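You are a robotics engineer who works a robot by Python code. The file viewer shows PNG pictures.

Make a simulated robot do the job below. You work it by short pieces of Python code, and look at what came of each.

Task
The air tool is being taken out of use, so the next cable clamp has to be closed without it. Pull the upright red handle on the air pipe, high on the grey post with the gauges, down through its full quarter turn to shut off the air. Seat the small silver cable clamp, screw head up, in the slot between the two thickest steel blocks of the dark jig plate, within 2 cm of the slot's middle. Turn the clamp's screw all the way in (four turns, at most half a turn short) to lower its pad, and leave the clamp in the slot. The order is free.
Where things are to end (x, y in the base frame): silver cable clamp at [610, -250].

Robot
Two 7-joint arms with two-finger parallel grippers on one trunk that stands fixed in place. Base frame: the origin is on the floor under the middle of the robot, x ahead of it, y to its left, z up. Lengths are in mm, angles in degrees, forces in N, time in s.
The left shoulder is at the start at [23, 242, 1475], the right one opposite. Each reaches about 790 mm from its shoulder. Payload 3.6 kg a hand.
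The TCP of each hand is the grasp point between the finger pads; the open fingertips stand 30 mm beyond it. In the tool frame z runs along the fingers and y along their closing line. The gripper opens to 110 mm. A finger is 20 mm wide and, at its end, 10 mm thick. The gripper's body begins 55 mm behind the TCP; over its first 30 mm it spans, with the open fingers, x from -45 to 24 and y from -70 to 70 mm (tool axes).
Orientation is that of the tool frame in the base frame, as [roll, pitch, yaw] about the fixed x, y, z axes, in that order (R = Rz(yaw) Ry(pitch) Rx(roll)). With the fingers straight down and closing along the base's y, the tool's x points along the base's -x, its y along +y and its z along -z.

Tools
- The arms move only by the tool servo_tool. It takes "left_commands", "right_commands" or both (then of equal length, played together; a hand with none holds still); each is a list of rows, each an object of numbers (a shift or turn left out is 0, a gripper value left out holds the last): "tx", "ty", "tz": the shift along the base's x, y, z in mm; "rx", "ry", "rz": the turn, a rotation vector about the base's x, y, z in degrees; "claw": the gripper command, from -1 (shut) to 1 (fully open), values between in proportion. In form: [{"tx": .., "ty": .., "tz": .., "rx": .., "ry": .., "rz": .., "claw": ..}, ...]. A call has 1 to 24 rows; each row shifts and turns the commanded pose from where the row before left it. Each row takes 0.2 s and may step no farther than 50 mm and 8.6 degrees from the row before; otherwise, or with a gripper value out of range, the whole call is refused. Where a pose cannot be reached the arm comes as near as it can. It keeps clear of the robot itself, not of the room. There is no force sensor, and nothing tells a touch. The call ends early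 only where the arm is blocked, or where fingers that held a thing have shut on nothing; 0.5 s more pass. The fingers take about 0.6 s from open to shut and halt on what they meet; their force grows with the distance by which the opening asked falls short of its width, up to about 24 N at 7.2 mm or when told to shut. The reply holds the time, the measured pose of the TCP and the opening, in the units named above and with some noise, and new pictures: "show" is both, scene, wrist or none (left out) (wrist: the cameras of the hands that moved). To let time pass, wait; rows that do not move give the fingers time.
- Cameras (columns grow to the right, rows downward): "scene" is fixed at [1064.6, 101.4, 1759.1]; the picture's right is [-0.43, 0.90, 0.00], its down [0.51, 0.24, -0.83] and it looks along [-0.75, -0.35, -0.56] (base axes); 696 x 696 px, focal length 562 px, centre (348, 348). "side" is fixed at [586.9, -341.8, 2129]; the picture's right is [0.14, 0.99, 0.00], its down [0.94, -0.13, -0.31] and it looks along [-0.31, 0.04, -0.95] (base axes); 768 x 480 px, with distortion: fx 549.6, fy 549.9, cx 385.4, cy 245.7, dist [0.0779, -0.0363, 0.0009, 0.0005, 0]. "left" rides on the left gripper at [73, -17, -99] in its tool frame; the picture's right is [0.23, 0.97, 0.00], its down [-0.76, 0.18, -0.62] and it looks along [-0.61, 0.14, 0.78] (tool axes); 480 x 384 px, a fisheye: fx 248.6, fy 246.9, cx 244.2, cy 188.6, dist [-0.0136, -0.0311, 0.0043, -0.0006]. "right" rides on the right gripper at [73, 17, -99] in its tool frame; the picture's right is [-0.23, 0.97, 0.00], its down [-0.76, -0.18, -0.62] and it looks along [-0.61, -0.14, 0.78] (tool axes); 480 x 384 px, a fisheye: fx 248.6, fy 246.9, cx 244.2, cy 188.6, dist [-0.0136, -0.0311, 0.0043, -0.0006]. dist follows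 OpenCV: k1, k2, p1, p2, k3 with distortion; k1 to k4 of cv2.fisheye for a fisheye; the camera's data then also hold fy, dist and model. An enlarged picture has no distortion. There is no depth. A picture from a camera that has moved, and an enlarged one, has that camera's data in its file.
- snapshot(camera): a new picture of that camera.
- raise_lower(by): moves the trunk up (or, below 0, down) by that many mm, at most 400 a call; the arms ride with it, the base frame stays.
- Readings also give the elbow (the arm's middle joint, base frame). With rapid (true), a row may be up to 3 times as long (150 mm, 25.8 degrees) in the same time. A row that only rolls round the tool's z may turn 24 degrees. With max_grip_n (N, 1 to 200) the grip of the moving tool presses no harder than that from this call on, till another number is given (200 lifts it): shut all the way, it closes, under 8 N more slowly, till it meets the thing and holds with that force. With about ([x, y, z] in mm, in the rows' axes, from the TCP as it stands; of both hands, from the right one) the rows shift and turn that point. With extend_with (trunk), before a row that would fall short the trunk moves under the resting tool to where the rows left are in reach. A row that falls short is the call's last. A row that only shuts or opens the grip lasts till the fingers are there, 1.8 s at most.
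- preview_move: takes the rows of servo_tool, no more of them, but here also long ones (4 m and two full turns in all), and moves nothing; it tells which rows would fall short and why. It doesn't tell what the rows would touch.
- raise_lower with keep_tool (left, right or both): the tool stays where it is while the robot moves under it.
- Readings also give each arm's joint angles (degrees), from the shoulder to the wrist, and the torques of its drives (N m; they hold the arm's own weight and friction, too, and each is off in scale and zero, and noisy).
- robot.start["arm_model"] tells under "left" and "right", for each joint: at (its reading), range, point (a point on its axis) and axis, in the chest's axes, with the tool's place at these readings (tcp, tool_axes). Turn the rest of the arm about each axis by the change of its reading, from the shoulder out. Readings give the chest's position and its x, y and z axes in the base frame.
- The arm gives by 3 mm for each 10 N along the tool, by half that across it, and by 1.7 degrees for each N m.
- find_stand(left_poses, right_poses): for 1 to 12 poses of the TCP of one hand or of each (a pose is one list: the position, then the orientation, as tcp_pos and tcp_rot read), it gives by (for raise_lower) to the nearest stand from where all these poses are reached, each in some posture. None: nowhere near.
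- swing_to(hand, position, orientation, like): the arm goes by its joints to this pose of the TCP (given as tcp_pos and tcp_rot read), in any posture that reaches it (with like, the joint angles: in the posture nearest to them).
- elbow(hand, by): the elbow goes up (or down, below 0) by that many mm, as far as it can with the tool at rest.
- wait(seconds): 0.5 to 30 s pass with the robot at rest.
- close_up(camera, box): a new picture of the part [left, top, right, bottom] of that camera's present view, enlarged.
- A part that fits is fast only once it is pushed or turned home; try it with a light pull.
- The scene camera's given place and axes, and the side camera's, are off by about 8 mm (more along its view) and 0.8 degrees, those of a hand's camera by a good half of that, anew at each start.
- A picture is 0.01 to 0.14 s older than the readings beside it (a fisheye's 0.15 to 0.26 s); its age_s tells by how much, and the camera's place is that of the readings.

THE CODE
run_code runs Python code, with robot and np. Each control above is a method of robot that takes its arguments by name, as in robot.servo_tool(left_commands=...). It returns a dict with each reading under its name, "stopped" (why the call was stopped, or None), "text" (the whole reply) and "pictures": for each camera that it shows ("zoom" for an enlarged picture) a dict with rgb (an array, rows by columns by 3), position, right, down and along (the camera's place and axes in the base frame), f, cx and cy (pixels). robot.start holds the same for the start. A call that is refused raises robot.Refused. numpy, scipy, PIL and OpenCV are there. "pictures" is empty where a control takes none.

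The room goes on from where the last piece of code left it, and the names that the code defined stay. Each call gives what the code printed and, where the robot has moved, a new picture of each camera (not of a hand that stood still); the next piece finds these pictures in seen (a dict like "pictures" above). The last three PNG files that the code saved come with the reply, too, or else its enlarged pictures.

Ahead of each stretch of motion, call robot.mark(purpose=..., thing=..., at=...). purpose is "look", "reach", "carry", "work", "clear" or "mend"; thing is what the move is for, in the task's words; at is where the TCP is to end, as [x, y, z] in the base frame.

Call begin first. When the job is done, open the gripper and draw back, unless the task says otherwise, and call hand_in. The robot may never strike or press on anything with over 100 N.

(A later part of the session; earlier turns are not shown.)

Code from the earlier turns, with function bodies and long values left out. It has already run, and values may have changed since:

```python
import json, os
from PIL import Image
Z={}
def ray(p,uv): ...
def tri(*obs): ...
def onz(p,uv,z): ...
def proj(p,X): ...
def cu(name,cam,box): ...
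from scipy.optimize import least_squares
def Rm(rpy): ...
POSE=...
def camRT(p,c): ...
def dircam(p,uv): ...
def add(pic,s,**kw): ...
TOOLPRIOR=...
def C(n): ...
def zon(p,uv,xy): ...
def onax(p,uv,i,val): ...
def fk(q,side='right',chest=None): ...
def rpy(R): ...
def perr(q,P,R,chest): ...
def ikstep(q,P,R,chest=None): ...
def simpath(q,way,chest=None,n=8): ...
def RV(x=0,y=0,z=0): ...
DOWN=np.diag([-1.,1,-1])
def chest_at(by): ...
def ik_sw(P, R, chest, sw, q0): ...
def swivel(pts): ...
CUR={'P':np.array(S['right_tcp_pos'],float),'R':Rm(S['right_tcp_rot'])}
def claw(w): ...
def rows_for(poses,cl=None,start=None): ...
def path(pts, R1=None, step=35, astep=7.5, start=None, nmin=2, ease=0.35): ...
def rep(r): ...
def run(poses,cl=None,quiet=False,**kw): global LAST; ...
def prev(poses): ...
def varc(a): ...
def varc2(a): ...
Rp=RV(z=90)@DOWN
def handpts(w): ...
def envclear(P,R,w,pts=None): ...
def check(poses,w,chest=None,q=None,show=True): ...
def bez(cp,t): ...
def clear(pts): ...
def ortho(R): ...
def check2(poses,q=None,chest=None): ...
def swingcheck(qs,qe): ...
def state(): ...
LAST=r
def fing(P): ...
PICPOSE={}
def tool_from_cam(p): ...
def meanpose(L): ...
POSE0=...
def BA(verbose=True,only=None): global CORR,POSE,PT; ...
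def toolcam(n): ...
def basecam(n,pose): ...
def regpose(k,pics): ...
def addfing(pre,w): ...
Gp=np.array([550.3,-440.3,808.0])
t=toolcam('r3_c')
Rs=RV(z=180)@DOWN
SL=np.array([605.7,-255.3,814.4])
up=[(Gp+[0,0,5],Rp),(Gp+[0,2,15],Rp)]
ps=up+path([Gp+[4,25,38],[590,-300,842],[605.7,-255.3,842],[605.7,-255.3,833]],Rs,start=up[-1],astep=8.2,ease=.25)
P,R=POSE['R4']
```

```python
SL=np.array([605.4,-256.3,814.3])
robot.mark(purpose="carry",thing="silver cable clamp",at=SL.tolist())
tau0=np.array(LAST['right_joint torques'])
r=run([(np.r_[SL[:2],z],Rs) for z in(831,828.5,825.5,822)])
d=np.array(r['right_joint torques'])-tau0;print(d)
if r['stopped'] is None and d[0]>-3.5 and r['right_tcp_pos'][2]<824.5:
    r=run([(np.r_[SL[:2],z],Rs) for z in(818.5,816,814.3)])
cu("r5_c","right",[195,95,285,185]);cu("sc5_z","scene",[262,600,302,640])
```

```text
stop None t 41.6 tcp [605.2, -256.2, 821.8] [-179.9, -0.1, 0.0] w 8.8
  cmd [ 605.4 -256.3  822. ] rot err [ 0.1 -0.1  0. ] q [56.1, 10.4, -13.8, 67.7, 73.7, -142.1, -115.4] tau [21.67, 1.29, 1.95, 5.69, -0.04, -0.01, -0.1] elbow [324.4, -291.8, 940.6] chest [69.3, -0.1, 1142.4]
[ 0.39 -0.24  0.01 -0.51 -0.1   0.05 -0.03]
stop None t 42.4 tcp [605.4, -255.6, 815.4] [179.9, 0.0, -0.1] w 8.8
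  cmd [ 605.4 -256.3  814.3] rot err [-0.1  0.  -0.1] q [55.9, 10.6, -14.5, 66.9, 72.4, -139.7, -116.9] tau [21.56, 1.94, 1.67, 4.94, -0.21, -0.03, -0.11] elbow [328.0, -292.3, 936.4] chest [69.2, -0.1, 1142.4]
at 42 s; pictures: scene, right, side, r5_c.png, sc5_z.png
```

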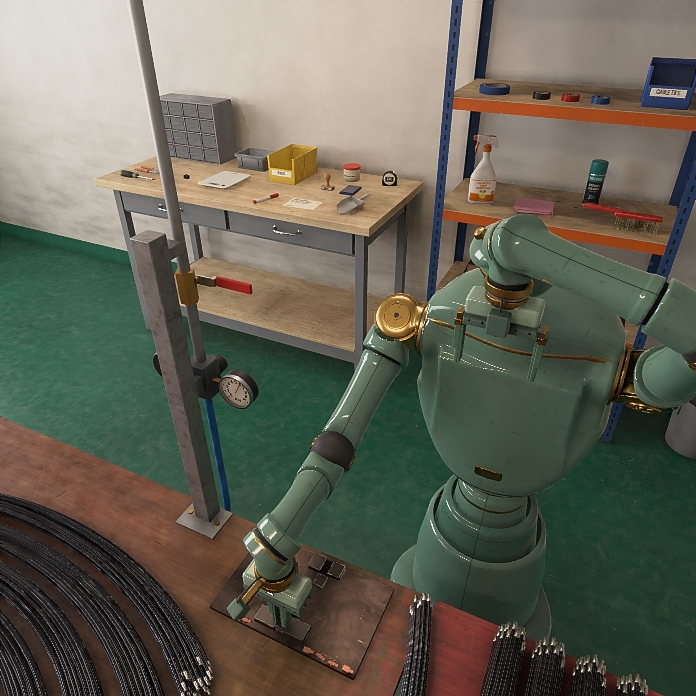

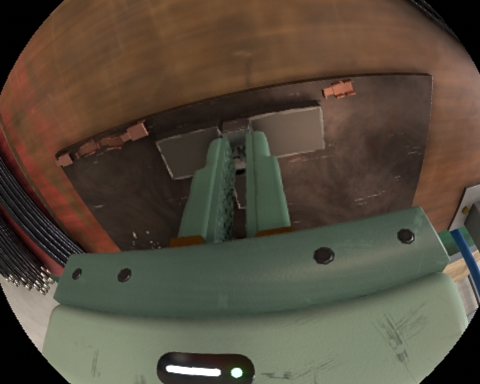

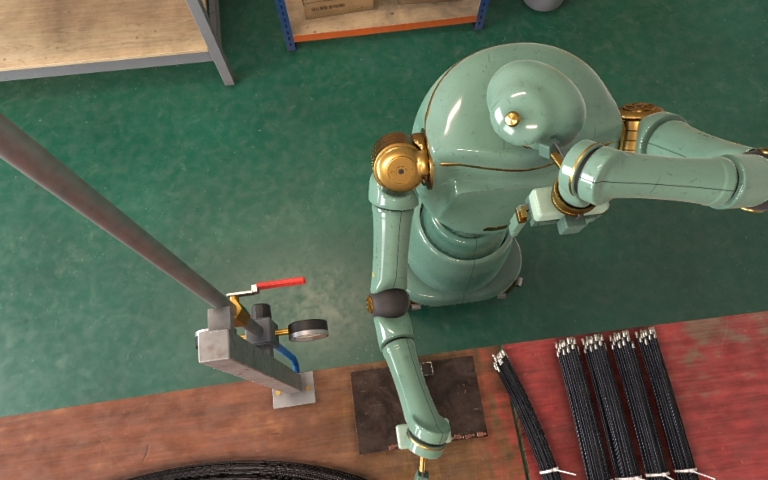

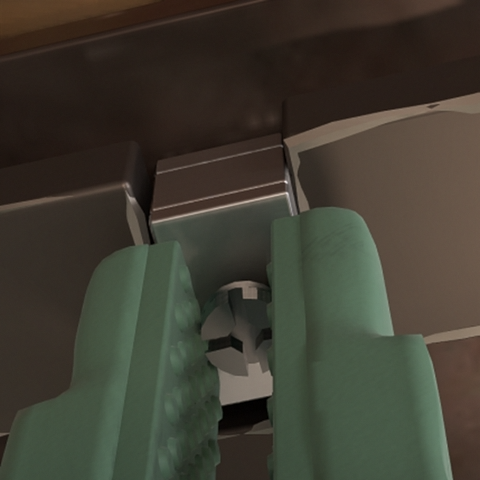

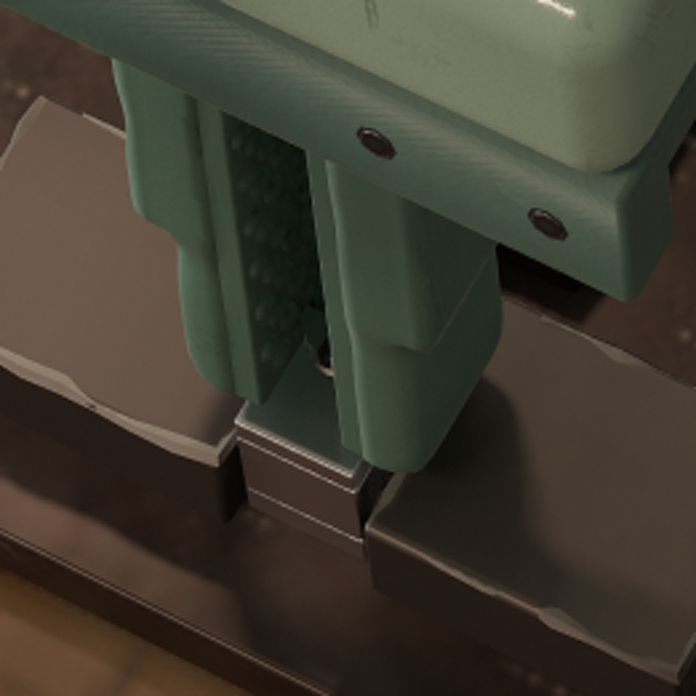

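```python
a=C('sc5_z');print(zon(a,(353,476),(617.6,-247.6)),zon(a,(235,421),(617.6,-263.3)), 'block',zon(a,(366,525),PT['B_pm'][:2]),zon(a,(372,590),PT['B_pm'][:2]))
t=toolcam('r5_c');print([onz(t,u,31.4) for u in[(150,222),(287,194)]])
for n,uv in(('A_pp',(284,138)),('B_pm',(129,180))): print(n,onax(t,uv,0,PT[n][0]-606.4))
YAW=0.0   # hand's clockwise turn from Rs
def Ry_(a): return RV(z=-a)@Rs
def turn(to,z1,step=20,xy=None,pre=(),post=()):
    global YAW
    d=to-YAW;n=int(np.ceil(abs(d)/step))+1
    w=np.ones(n);w[0]=w[-1]=.5;s=np.cumsum(w)/w.sum()
    P0=CUR['P'].copy();P1=np.r_[P0[:2] if xy is None else xy,z1]
    ps=[(P0+(P1-P0)*x,Ry_(YAW+d*x)) for x in s]
    return ps
print(prev(turn(280,813.7)))
robot.mark(purpose="work",thing="clamp's screw",at=[605.4,-256.3,813.7])
r=run(turn(60,814.1));YAW=60
cu("r6_c","right",[195,95,285,185]);cu("sc6_z","scene",[262,600,302,640])
```

```text
[ 618.04 -248.16  785.42] [ 617.97 -263.75  784.67] block [ 619.59 -245.99  779.55] [ 619.74 -246.18  766.18]
[array([11.69, -7.96, 31.4 ]), array([11.61,  7.62, 31.4 ])]
A_pp [14.48  8.01 39.86]
B_pm [ 13.41 -10.65  40.  ]
every row is in reach
stop None t 43.6 tcp [605.2, -255.6, 815.2] [-179.9, 0.1, -60.2] w 8.8
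  cmd [ 605.4 -256.3  814.1] rot err [ 0.1 -0.  -0.2] q [54.8, 3.9, -3.3, 66.9, 61.8, -143.0, -62.0] tau [20.24, 0.48, 0.97, 4.91, -0.38, -0.27, -0.1] elbow [323.7, -260.1, 931.0] chest [69.3, -0.0, 1142.0]
at 44 s; pictures: scene, right, side, r6_c.png, sc6_z.png
```

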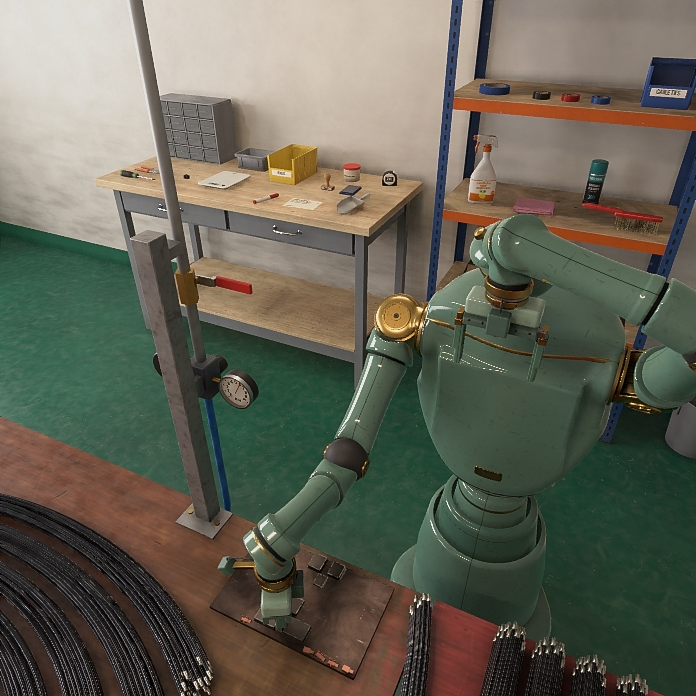

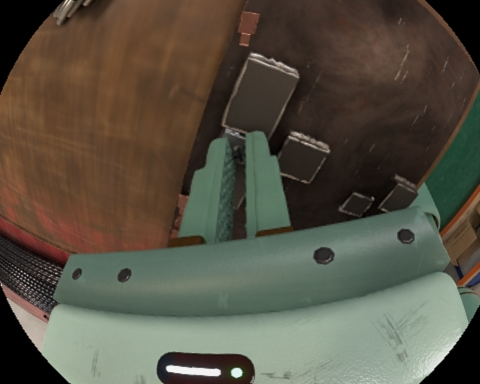

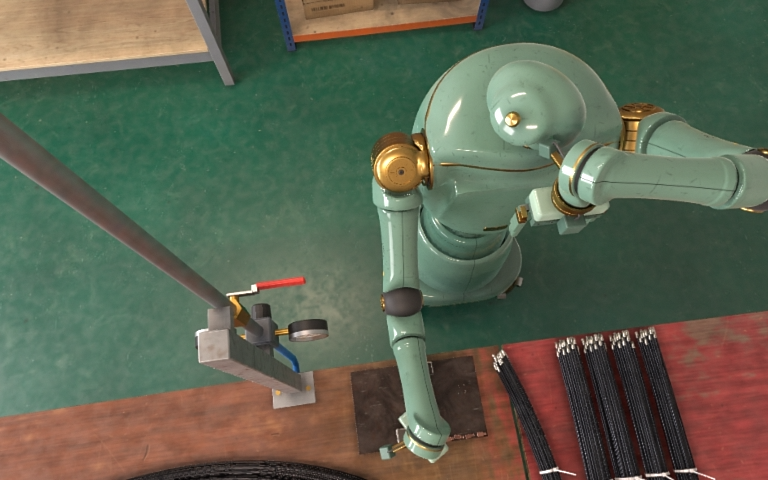

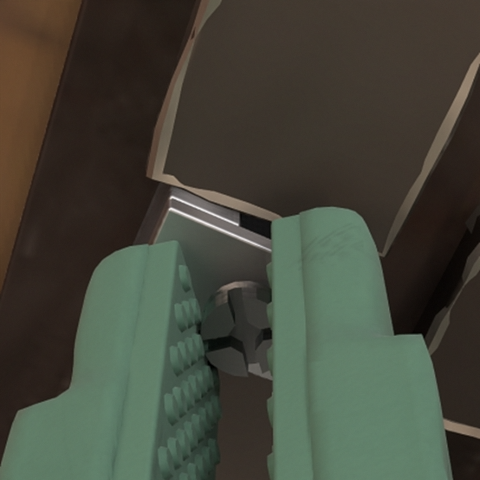

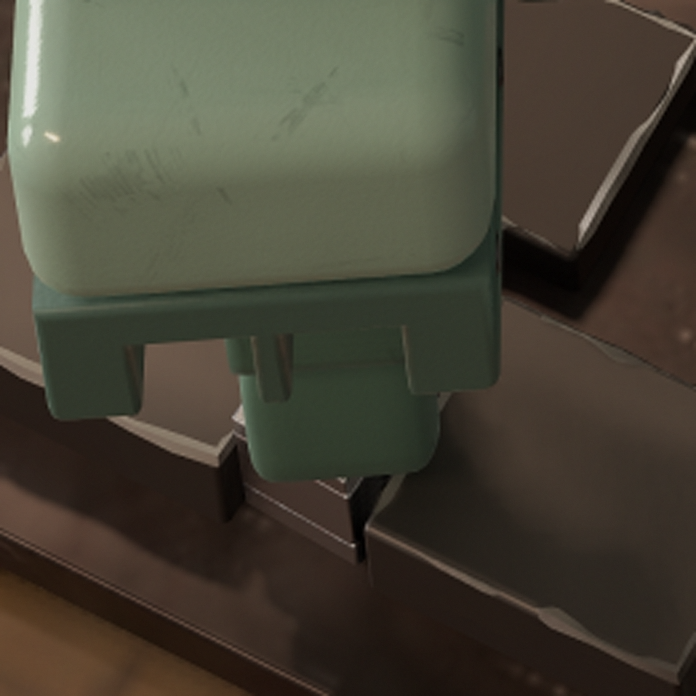

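```python
POSE0['R5']=meanpose([(np.array([605.4,-255.6,815.4]),Rm([179.9,0,-.1])),tool_from_cam(Z['r5_c']),(np.array([605.4,-256.3,814.3]),Rs)]);PICPOSE['r5_c']='R5'
regpose('R6',['r6_c'])
add('r4_pl',1.5,p_pm=(361,144))
add('r5_c',1.5,A_pp=(284,138),B_pm=(129,180),k1__R5=(150,222),k2__R5=(287,194),k3__R5=(157,161),k4__R5=(282,133))
add('sc5_z',3,k1__R5=(353,476),k2__R5=(235,421))
addfing('j_',8.8)
add('r5_c',1.5,j_pm__R5=(178,240),j_pp__R5=(272,220))
add('sc5_z',3,j_pm__R5=(343,447),j_pp__R5=(259,405))
add('r6_c',1.5,A_pp=(147,178),A_mp=(383,257))
BA(only=('A','B','k','p_pm'))
P,R=POSE['R5']
for k in('k1','k2','k3','k4'): print(k,P+R@PT[k])
```

```text
scene [-0.01 -0.58 -0.11  1.03 -5.3  -2.16] [0.09 0.09 0.04 1.44 1.73 0.79]
side [ 0.33  0.2  -0.09  2.73 -3.3  -4.73] [0.05 0.06 0.07 1.06 0.92 0.99]
right [-0.21  0.2  -0.39  1.85  0.04  5.81] [0.11 0.1  0.09 0.28 0.38 0.44]
left [-0.32 -0.16  0.26 -0.99  0.92  5.21] [0.16 0.15 0.16 2.15 2.18 2.7 ]
L0 [ 285.53   -7.99 1593.07] [ 0.19 -0.15 -0.16  0.03 -0.04 -0.05]
R0 [ 304.61 -382.69 1530.1 ] [-0.16  0.44  0.19 -0.05 -0.03  0.17]
R1 [ 667.14 -239.99  891.74] [-0.6  -0.03 -0.44  0.05  0.05 -0.04]
R2 [ 549.59 -440.05  827.51] [-0.48  0.37  0.23 -0.01  0.11 -0.02]
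R4 [ 606.75 -254.7   832.58] [ 0.54 -0.07 -0.41  0.04 -0.02 -0.05]
R5 [ 605.3  -256.32  815.37] [-0.3  -0.01  0.16  0.01  0.02  0.01]
R6 [ 606.02 -256.24  814.76] [ 0.76 -0.13  0.18 -0.   -0.02  0.01]
Rv [ 293.53 -539.62 1398.21] [ 0.13 -0.47  0.11  0.   -0.   -0.02]
A_mp [ 591.39 -264.2   779.5 ] [0.41 0.42 0.94]
A_pm [ 620.4  -307.15  778.38] [0.42 0.39 1.08]
A_pp [ 620.32 -264.48  777.31] [0.35 0.32 0.81]
B_mm [ 589.83 -246.68  779.05] [0.48 0.47 1.15]
B_mp [ 589.22 -205.63  779.35] [0.48 0.46 0.92]
B_pm [ 619.75 -246.22  778.49] [0.42 0.36 0.93]
B_pp [ 619.56 -205.6   779.69] [0.45 0.45 0.93]
k1 [11.7  -7.98 31.26] [0.32 0.16 0.73]
k2 [11.76  7.72 31.15] [0.38 0.14 0.85]
k3 [12.23 -8.12 46.98] [0.4  0.2  0.97]
k4 [12.46  7.5  46.27] [0.46 0.16 1.14]
p_pm [ 633.13 -400.61  767.08] [0.44 0.49 0.74]
rms 0.5359166055341854 [('p_pp', 'r_jig', array([-0.6, -2.8])), ('head', 'r_jig', array([-0. ,  2.1]))]
k1 [ 617.01 -248.35  784.12]
k2 [ 617.06 -264.06  784.23]
k3 [ 617.56 -248.22  768.4 ]
k4 [ 617.78 -263.83  769.11]
at 44 s; pictures: none, as the robot has not moved
```

```python
ps=turn(300,812.3,step=22)
ps=[(np.r_[p[:2],min(p[2],[813.5,813.0][i] if i<2 else 812.85-0.55*(i-1)/(len(ps)-2))],R) for i,(p,R) in enumerate(ps)]
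print(prev(ps))
r=run(ps);state()
if r['stopped'] is None: YAW=300
cu("r7_c","right",[195,95,285,185]);cu("sc7_z","scene",[262,600,302,640]);cu("sc7_w","scene",[215,480,375,640])
```

```text
every row is in reach
stop None t 46.3 tcp [606.0, -255.9, 815.0] [179.8, -0.2, 60.0] w 8.9
  cmd [ 605.4 -256.3  812.3] rot err [ 0.1 -0.3 -0. ] q [63.1, -20.6, 40.9, 66.6, 0.6, -125.5, 138.7] tau [17.45, 0.22, -1.8, 3.75, -0.86, -0.51, 0.01] elbow [338.2, -152.7, 969.2] chest [68.9, 0.4, 1142.5]
  sw -135 clear [261, 295, 347, 321]
at 46 s; pictures: scene, right, side, r7_c.png, sc7_z.png, sc7_w.png
```

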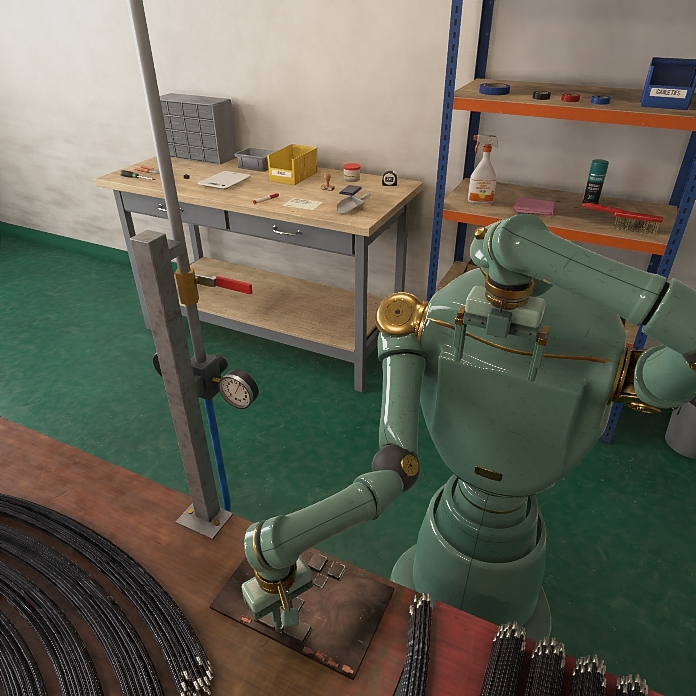

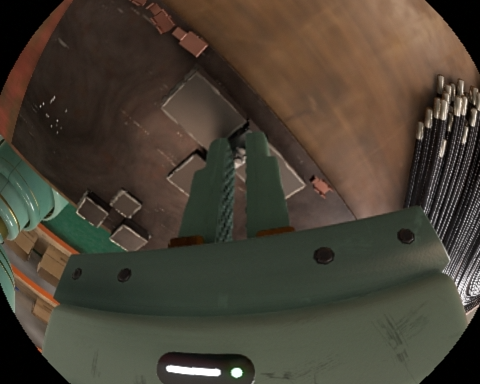

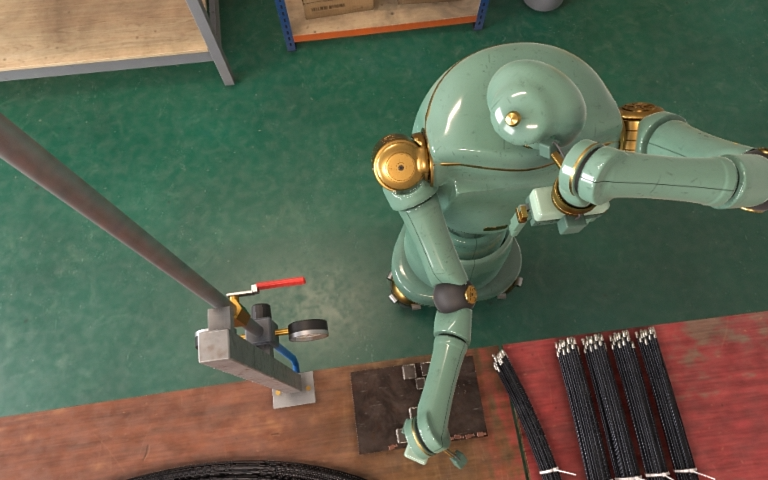

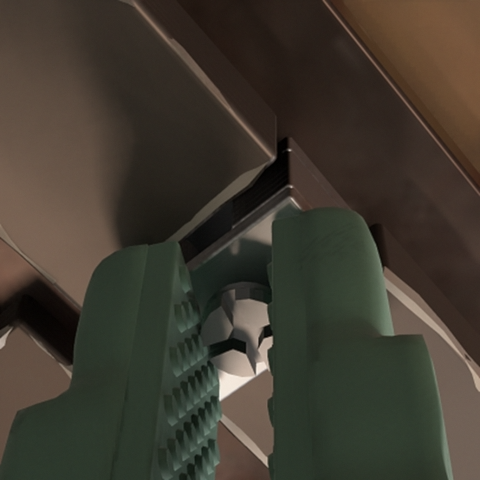

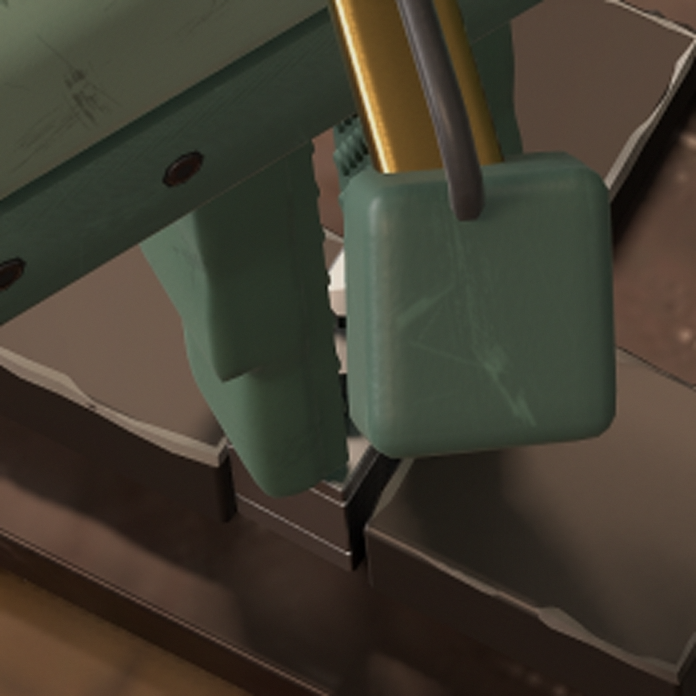

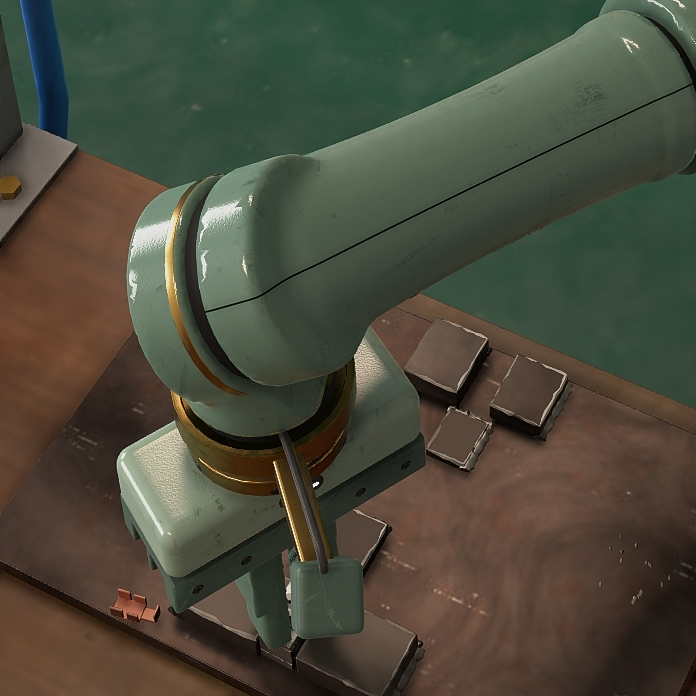

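```python
from scipy.optimize import brentq
def gap(n,corner,head,hz=25.0):
    t=toolcam(n);H=onz(t,head,hz)
    z=brentq(lambda z:np.linalg.norm(onz(t,corner,z)[:2]-H[:2])-15.0,20,40)
    return H,z,z-hz
print(gap('r3_c',(148,167),(243,277)),gap('r3_c',(288,137),(243,277)))
print(gap('r5_c',(150,222),(244,332)),gap('r5_c',(287,194),(244,332)))
print(gap('r6_c',(169,208),(244,332)))
print(gap('r7_c',(290,196),(244,332)))
print(tool_from_cam(Z['r7_c'])[0],fk(LAST['right_joint angles'],chest=(LAST['chest position'],LAST['chest axes']))[0])
a=C('sc7_z');print(onz(a,(343,497),783),onz(C('sc6_z'),(346,487),783),onz(C('sc5_z'),(353,476),783))
print(onz(a,(353,570),767),onz(C('sc6_z'),(358,561),767))
```

```text
(array([-0.5, -0.1, 25. ]), 29.565283548703466, 4.565283548703466) (array([-0.5, -0.1, 25. ]), 30.153368887914652, 5.153368887914652)
(array([-0.69, -0.06, 25.  ]), 30.311617008795224, 5.311617008795224) (array([-0.69, -0.06, 25.  ]), 30.184810399106937, 5.1848103991069365)
(array([-0.69, -0.06, 25.  ]), 30.182526427725126, 5.182526427725126)
(array([-0.69, -0.06, 25.  ]), 29.925243897077404, 4.925243897077404)
[ 607.81 -255.66  814.19] [ 605.77 -254.    816.39]
[ 619.24 -248.69  783.  ] [ 618.11 -248.99  783.  ] [ 616.68 -248.94  783.  ]
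[ 618.79 -248.95  767.  ] [ 617.66 -248.99  767.  ]
at 46 s; pictures: none, as the robot has not moved
```

```python
def windback(to,zrel,zend,xy=None,lift=2.5):
    global YAW
    P0=np.r_[CUR['P'][:2],zrel];R0=CUR['R']
    d=to-YAW;n=int(np.ceil(abs(d)/23.5))+1
    w=np.ones(n);w[0]=w[-1]=.5;s=np.cumsum(w)/w.sum()
    P1=np.r_[P0[:2] if xy is None else xy,zend]
    ps=[(P0,R0),(P0,R0)]
    for i,x in enumerate(s):
        h=lift*min(1,(i+1)/1.5,(n-1-i)/2)
        ps.append((P0+(P1-P0)*x+[0,0,h],Ry_(YAW+d*x)))
    r=run(ps,[None,claw(22)]+[None]*n);state()
    if r['stopped'] is None: YAW=to
    return r
robot.mark(purpose="reach",thing="clamp's screw",at=[605.4,-256.0,814.8])
r=windback(0,814.3,815.0,xy=(605.4,-256.0))
cu("r8_c","right",[195,95,285,185]);cu("sc8_z","scene",[262,600,302,640]);cu("r8_z","right",[215,118,265,168])
```

```text
stop None t 50.2 tcp [603.8, -255.7, 815.8] [-179.9, -0.1, 0.2] w 21.8
  cmd [ 605.4 -256.   815. ] rot err [ 0.1 -0.1  0.2] q [56.6, 13.1, -18.4, 67.1, 76.1, -138.2, -115.8] tau [20.98, 1.59, 2.43, 5.55, -0.06, -0.01, -0.1] elbow [325.1, -305.8, 941.1] chest [69.4, -0.0, 1141.8]
  sw -67 clear [188, 224, 325, 227]
at 50 s; pictures: scene, right, side, r8_c.png, sc8_z.png, r8_z.png
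```

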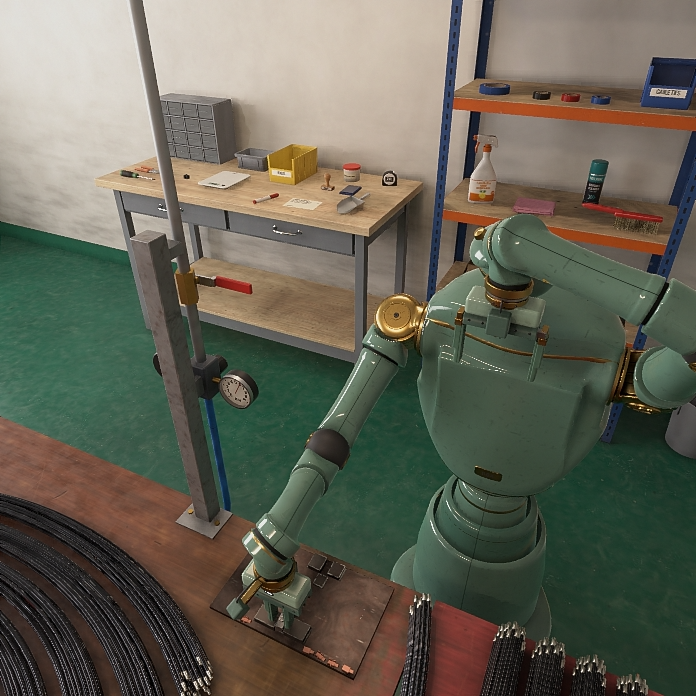

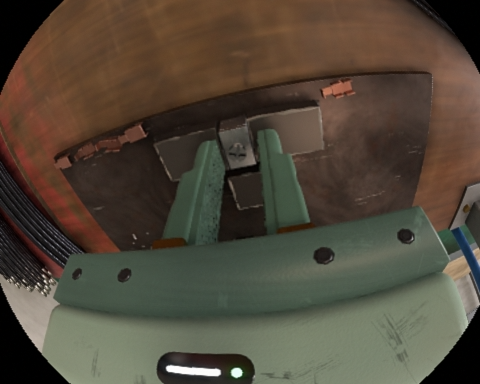

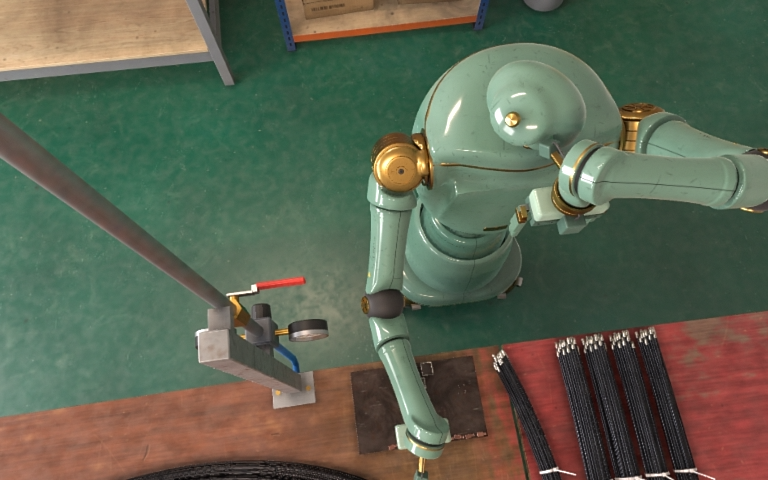

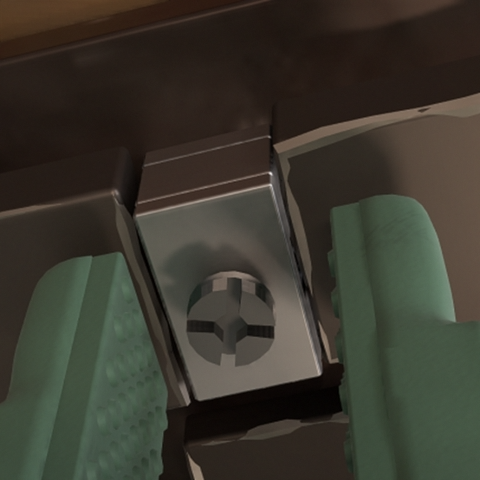

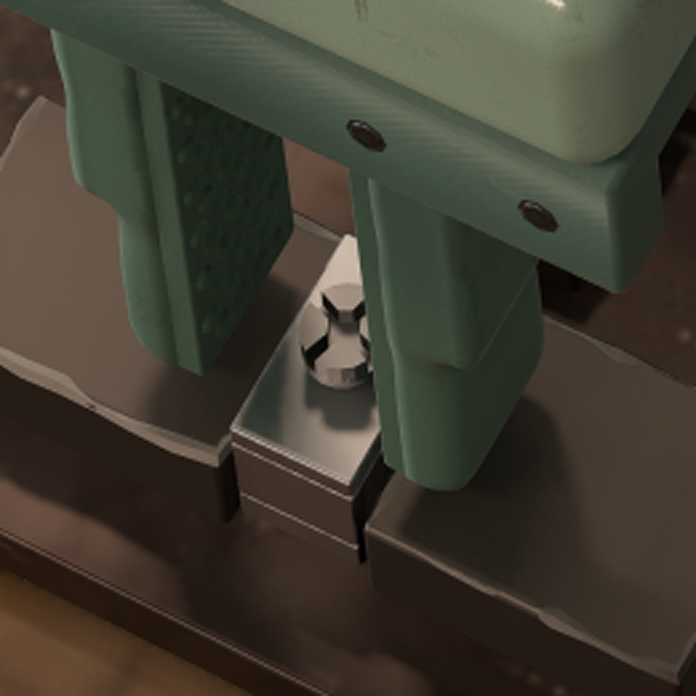

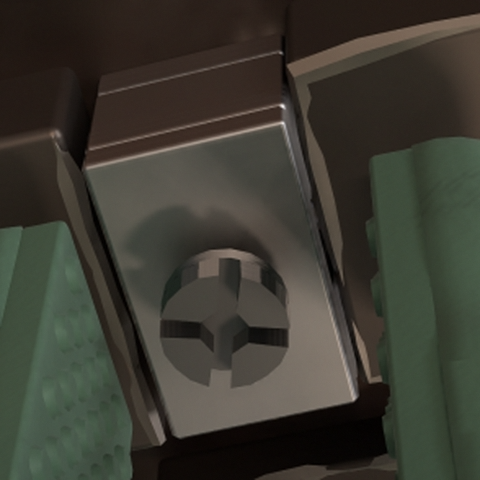

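```python
def clampfit(n,corners,head,arms=None):
    # corners: front-left, front-right, back-right, back-left in the picture
    t=toolcam(n);M=np.array([[1,-1],[1,1],[-1,1],[-1,-1]])*[12.8,7.75]
    def f(x):
        c,s=np.cos(x[3]),np.sin(x[3]);X=np.c_[M@np.array([[c,s],[-s,c]])+x[:2],np.full(4,x[2])]
        return (proj(t,X)-np.array(corners)).ravel()
    s=least_squares(f,[0,0,31,0]);x=s.x
    H=zon(t,head,x[:2]);out=dict(xy=x[:2].round(2),z=round(x[2],2),yaw=round(np.degrees(x[3]),1),rms=round(np.sqrt((s.fun**2).mean()),1),head_h=round(x[2]-H[2],2))
    if arms:
        d=onz(t,arms[0],H[2])-onz(t,arms[1],H[2]);out['cross']=round((np.degrees(np.arctan2(d[1],d[0])-x[3]))%90,1)
    return {k:(v.tolist() if hasattr(v,'tolist') else v) for k,v in out.items()}
print(clampfit('r2_z',[(118,176),(295,138),(353,399),(190,432)],(240,322),[(186,339),(298,321)]))
print(clampfit('r8_z',[(86,166),(284,123),(358,398),(173,439)],(225,331),[(161,329),(288,337)]))
regpose('R8',['r8_c','r8_z']);addfing('l_',21.8)
add('r8_z',2,d1=(86,166),d2=(284,123),d3=(358,398))
add('sc8_z',2.5,d1=(349,486),d2=(231,430),d3=(346,235),l_pp__R8=(202,377),l_mp__R8=(294,229),l_pm__R8=(386,462))
add('r8_c',1.5,A_pp=(272,143),B_pm=(115,189),l_pm__R8=(122,252),l_pp__R8=(331,208))
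BA(only=('d',));print(POSE['R8'][0])
```

```text
{'xy': [-0.51, -0.79], 'z': 52.55, 'yaw': 0.2, 'rms': 0.5, 'head_h': 5.63, 'cross': 2.5}
{'xy': [0.23, -1.35], 'z': 31.39, 'yaw': -1.0, 'rms': 2.1, 'head_h': 6.44, 'cross': 17.8}
scene [-0.   -0.58 -0.12  1.11 -5.24 -2.18] [0.09 0.09 0.04 1.43 1.73 0.78]
side [ 0.34  0.21 -0.1   2.63 -3.23 -4.82] [0.05 0.06 0.07 1.06 0.91 0.98]
right [-0.23  0.21 -0.38  1.8  -0.    5.71] [0.11 0.1  0.09 0.27 0.38 0.43]
left [-0.32 -0.15  0.26 -0.95  0.94  5.16] [0.16 0.15 0.16 2.15 2.18 2.7 ]
L0 [ 285.5    -7.97 1593.1 ] [ 0.16 -0.13 -0.12  0.03 -0.04 -0.05]
R0 [ 304.59 -382.69 1530.09] [-0.18  0.45  0.17 -0.05 -0.01  0.18]
R1 [ 667.16 -239.79  891.82] [-0.59  0.16 -0.35  0.07  0.04 -0.05]
R2 [ 549.57 -439.88  827.53] [-0.49  0.53  0.25 -0.    0.11 -0.02]
R4 [ 606.68 -254.47  832.69] [ 0.47  0.16 -0.3   0.05 -0.02 -0.04]
R5 [ 605.25 -256.09  815.55] [-0.35  0.23  0.34  0.02  0.02  0.03]
R6 [ 605.97 -256.03  814.85] [ 0.71  0.08  0.27  0.   -0.02  0.01]
R8 [ 605.16 -257.59  814.95] [ 0.22 -1.07 -0.48 -0.04  0.   -0.02]
Rv [ 293.53 -539.61 1398.19] [ 0.14 -0.46  0.09  0.   -0.   -0.02]
d1 [ 618.21 -248.29  783.84] [0.42 0.31 0.82]
d2 [ 618.33 -263.7   783.77] [0.47 0.31 0.93]
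d3 [ 592.47 -264.44  782.72] [0.54 0.32 0.92]
rms 0.5313506431305121 [('p_pp', 'r_jig', array([-0.6, -2.8])), ('head', 'r_jig', array([-0. ,  2.1])), ('B_pm', 'r5_c', array([-0.2,  2.1]))]
[ 605.16 -257.59  814.95]
at 50 s; pictures: none, as the robot has not moved
```

```python
from PIL import ImageDraw
def big(n,box,k=3,g=0.7,pts=(),lines=(),name=None):
    im=Z[n]['rgb'][box[1]:box[3],box[0]:box[2]].astype(float)/255
    im=Image.fromarray((np.clip(im/im.max(),0,1)**g*255).astype(np.uint8)).resize(((box[2]-box[0])*k,(box[3]-box[1])*k),Image.BICUBIC)
    d=ImageDraw.Draw(im)
    f=lambda u:((u[0]-box[0]+.5)*k,(u[1]-box[1]+.5)*k)
    for u in pts:
        x,y=f(u);d.ellipse([x-2,y-2,x+2,y+2],outline=(255,0,0))
    for L in lines: d.line([f(u) for u in L],fill=(0,255,0))
    im.save((name or n+'_b')+'.png')
big('r8_z',(60,20,400,460),2);big('sc8_z',(200,220,440,580),3);big('r2_z',(90,40,390,460),2)
```

```text
at 50 s; pictures: r8_z_b.png, sc8_z_b.png, r2_z_b.png
```

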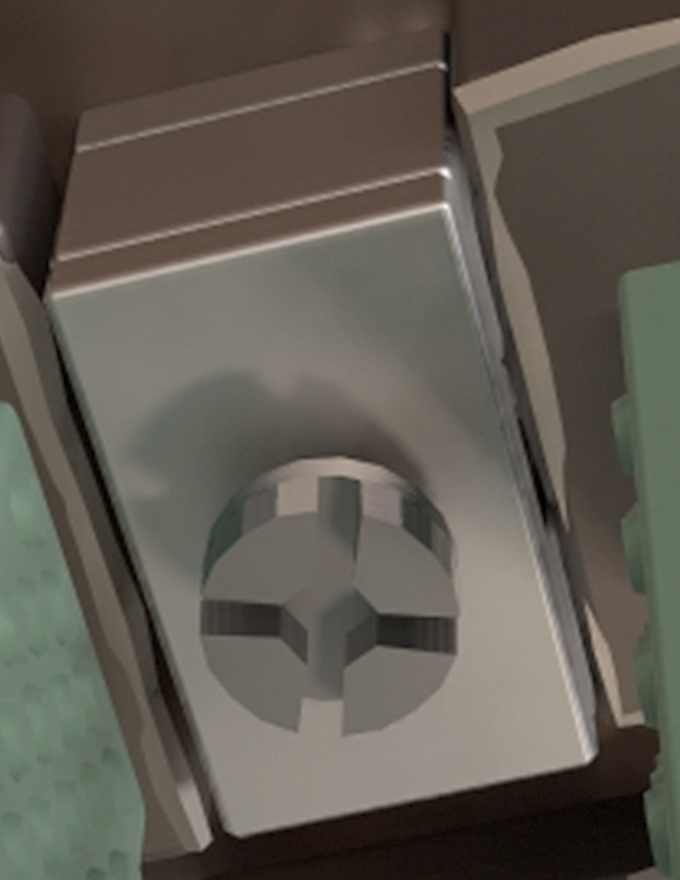

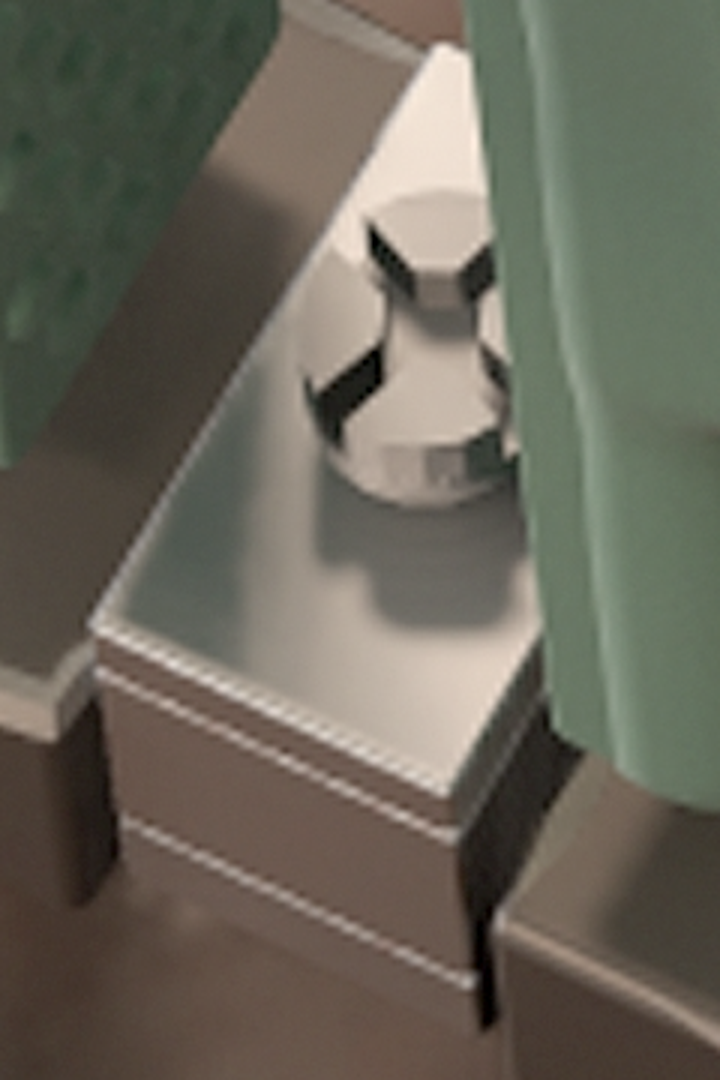

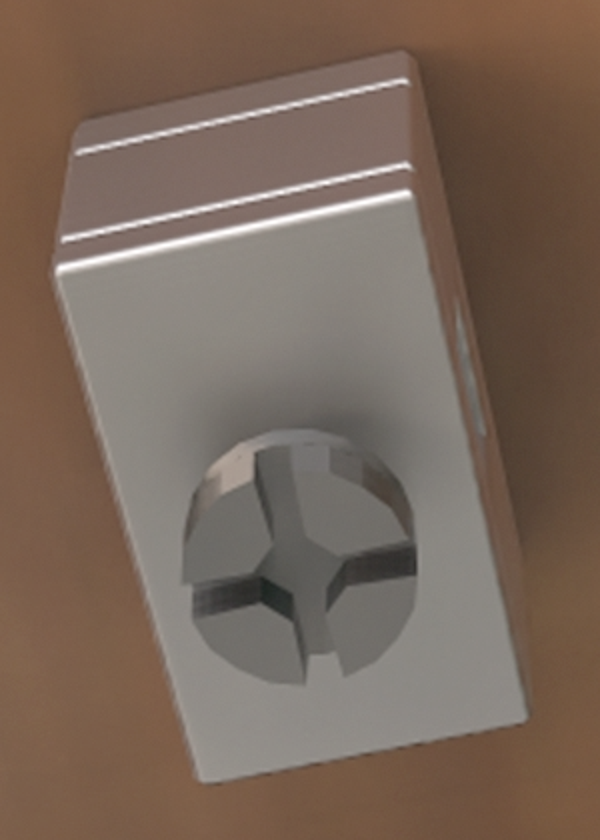

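```python
def ub(o,k,L): return [(o[0]+u/k-.5,o[1]+v/k-.5) for u,v in L]
f2=lambda L:ub((90,40),2,L);f8=lambda L:ub((60,20),2,L)
print(clampfit('r2_z',f2([(56,271),(411,194),(526,718),(201,784)]),f2([(301,580)])[0],f2([(193,617),(416,574)])))
print(clampfit('r8_z',f8([(50,295),(446,206),(594,760),(230,840)]),f8([(328,626)])[0],f8([(200,636),(455,655)])))
```

```text
{'xy': [-0.26, -0.76], 'z': 52.23, 'yaw': 0.2, 'rms': 0.4, 'head_h': 7.17, 'cross': 0.5}
{'xy': [0.32, -1.4], 'z': 31.17, 'yaw': -1.2, 'rms': 1.2, 'head_h': 6.56, 'cross': 18.8}
at 50 s; pictures: none, as the robot has not moved
```

```python
def stroke(to,z1,xy=(605.3,-256.0)):
    global YAW
    ps=turn(to,z1,step=22,xy=xy)
    t=prev(ps)
    if not t.startswith('every'): print(t);return None
    robot.mark(purpose="work",thing="clamp's screw",at=[xy[0],xy[1],z1])
    r=run([(CUR['P'].copy(),CUR['R'])]+ps,[-1]+[None]*len(ps));state()
    if r['stopped'] is None: YAW=to
    return r
r=stroke(312,813.4)
cu("r9_z","right",[215,118,265,168])
if r and r['stopped'] is None and 8<r['right_grip_width']<11:
    robot.mark(purpose="reach",thing="clamp's screw",at=[605.4,-255.2,814.8])
    r=windback(0,814.6,814.9,xy=(605.4,-255.2))
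    cu("r10_z","right",[215,118,265,168]);big('r10_z',(60,20,400,460),2);cu("sc10_z","scene",[262,600,302,640])
    os.utime('r9_z.png')
```

```text
stop None t 54.2 tcp [606.2, -256.1, 815.1] [-179.8, 0.0, 47.9] w 9.1
  cmd [ 605.3 -256.   813.4] rot err [ 0.1  0.1 -0.1] q [64.4, -21.6, 43.9, 66.6, -2.8, -124.4, 148.6] tau [19.5, -0.13, -2.09, 4.27, -0.53, 0.01, -0.06] elbow [337.7, -147.0, 975.1] chest [68.8, 0.5, 1142.1]
  sw -137 clear [261, 294, 347, 320]
stop None t 58.2 tcp [606.4, -254.6, 813.1] [180.0, 0.1, 0.4] w 22.0
  cmd [ 605.4 -255.2  814.9] rot err [-0.   0.1  0.4] q [57.0, 13.3, -19.4, 66.5, 76.3, -137.6, -115.8] tau [21.06, 1.68, 2.43, 5.54, -0.01, 0.03, -0.06] elbow [326.7, -305.1, 943.6] chest [69.5, -0.0, 1141.7]
  sw -66 clear [187, 224, 324, 226]
at 58 s; pictures: scene, side, r10_z_b.png, r9_z.png, sc10_z.png
```

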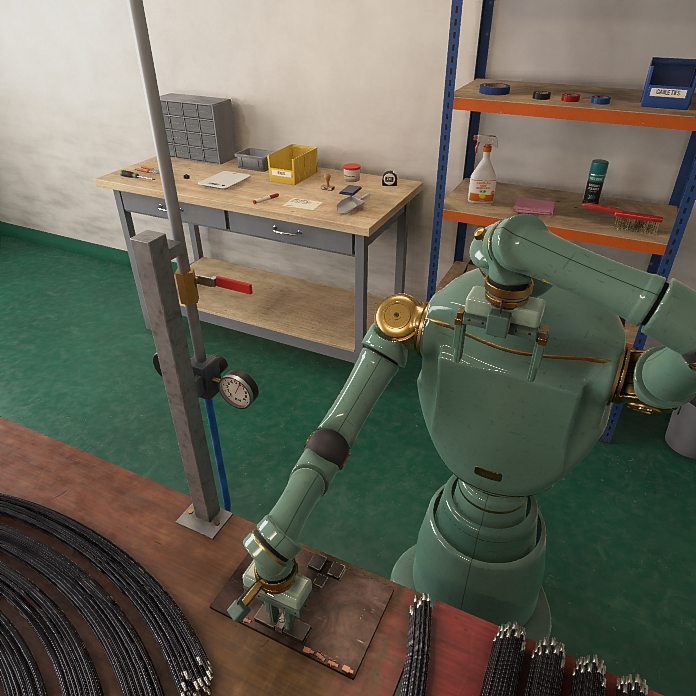

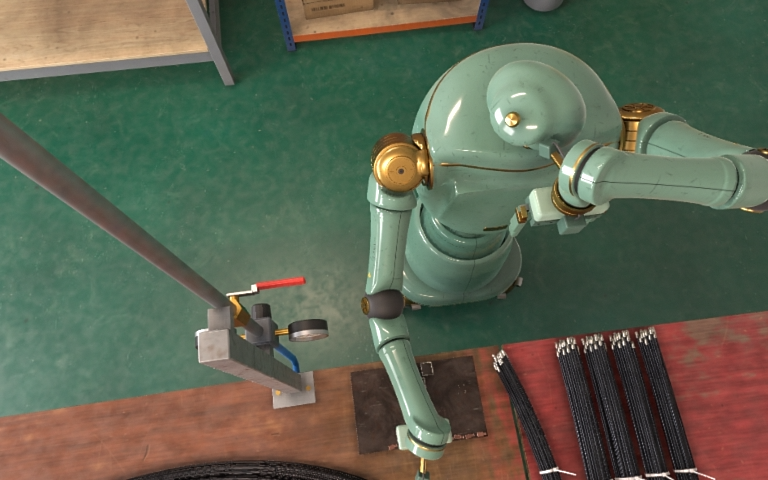

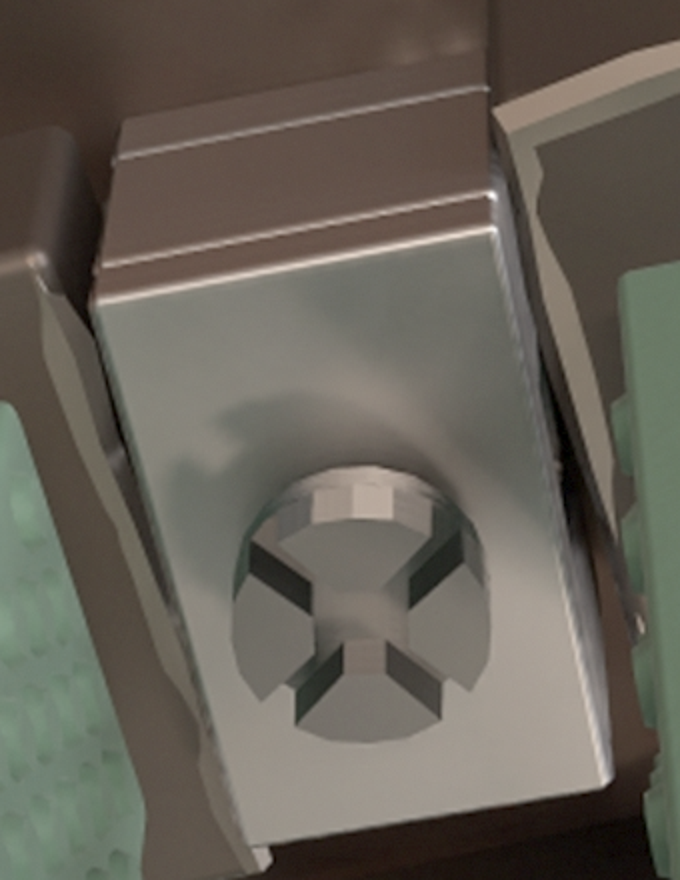

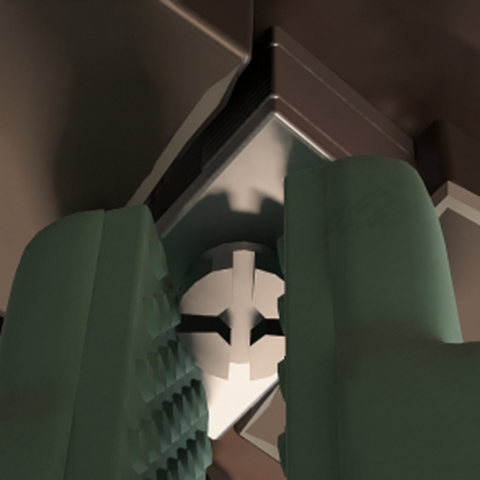

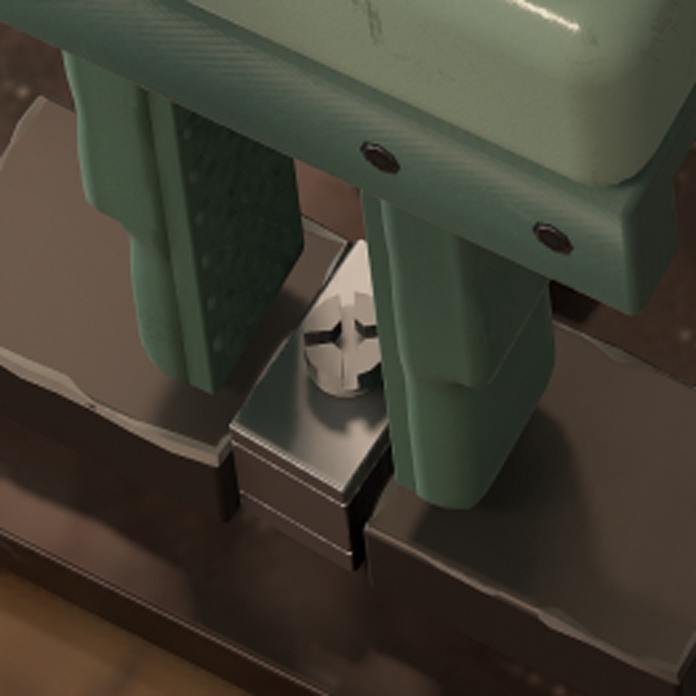

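```python
print(clampfit('r10_z',f8([(97,304),(494,230),(609,785),(245,848)]),f8([(361,632)])[0],f8([(248,570),(441,722)])))
```

```text
{'xy': [-1.0, -0.46], 'z': 31.76, 'yaw': 1.3, 'rms': 0.8, 'head_h': 5.79, 'cross': 54.1}
at 58 s; pictures: none, as the robot has not moved
```

```python
r=stroke(312,813.3)
cu("r11_z","right",[215,118,265,168])
if r and r['stopped'] is None and 8<r['right_grip_width']<11:
    robot.mark(purpose="reach",thing="clamp's screw",at=[605.0,-255.0,814.8])
    r=windback(0,814.5,814.8,xy=(605.0,-255.0))
    cu("r12_z","right",[215,118,265,168]);big('r12_z',(60,20,400,460),2);cu("sc12_z","scene",[262,600,302,640])
    os.utime('r11_z.png')
```

```text
stop None t 62.3 tcp [607.3, -255.9, 815.2] [-180.0, -0.4, 47.9] w 9.3
  cmd [ 605.3 -256.   813.3] rot err [ 0.3 -0.3 -0.1] q [63.8, -21.3, 42.9, 66.9, -1.6, -124.7, 149.4] tau [18.9, 1.42, -2.06, 3.98, -0.8, -0.25, -0.03] elbow [338.4, -143.9, 975.0] chest [69.0, 0.5, 1142.4]
  sw -136 clear [260, 294, 347, 320]
stop None t 66.5 tcp [607.8, -256.2, 814.7] [-180.0, -0.2, 0.4] w 22.3
  cmd [ 605.  -255.   814.8] rot err [ 0.  -0.2  0.4] q [56.7, 13.3, -19.2, 66.7, 75.7, -137.0, -116.4] tau [20.78, 1.62, 2.67, 5.59, 0.02, 0.02, -0.07] elbow [323.3, -304.6, 942.4] chest [69.1, -0.2, 1142.7]
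  sw -66 clear [187, 224, 324, 226]
at 66 s; pictures: scene, side, r12_z_b.png, r11_z.png, sc12_z.png
```

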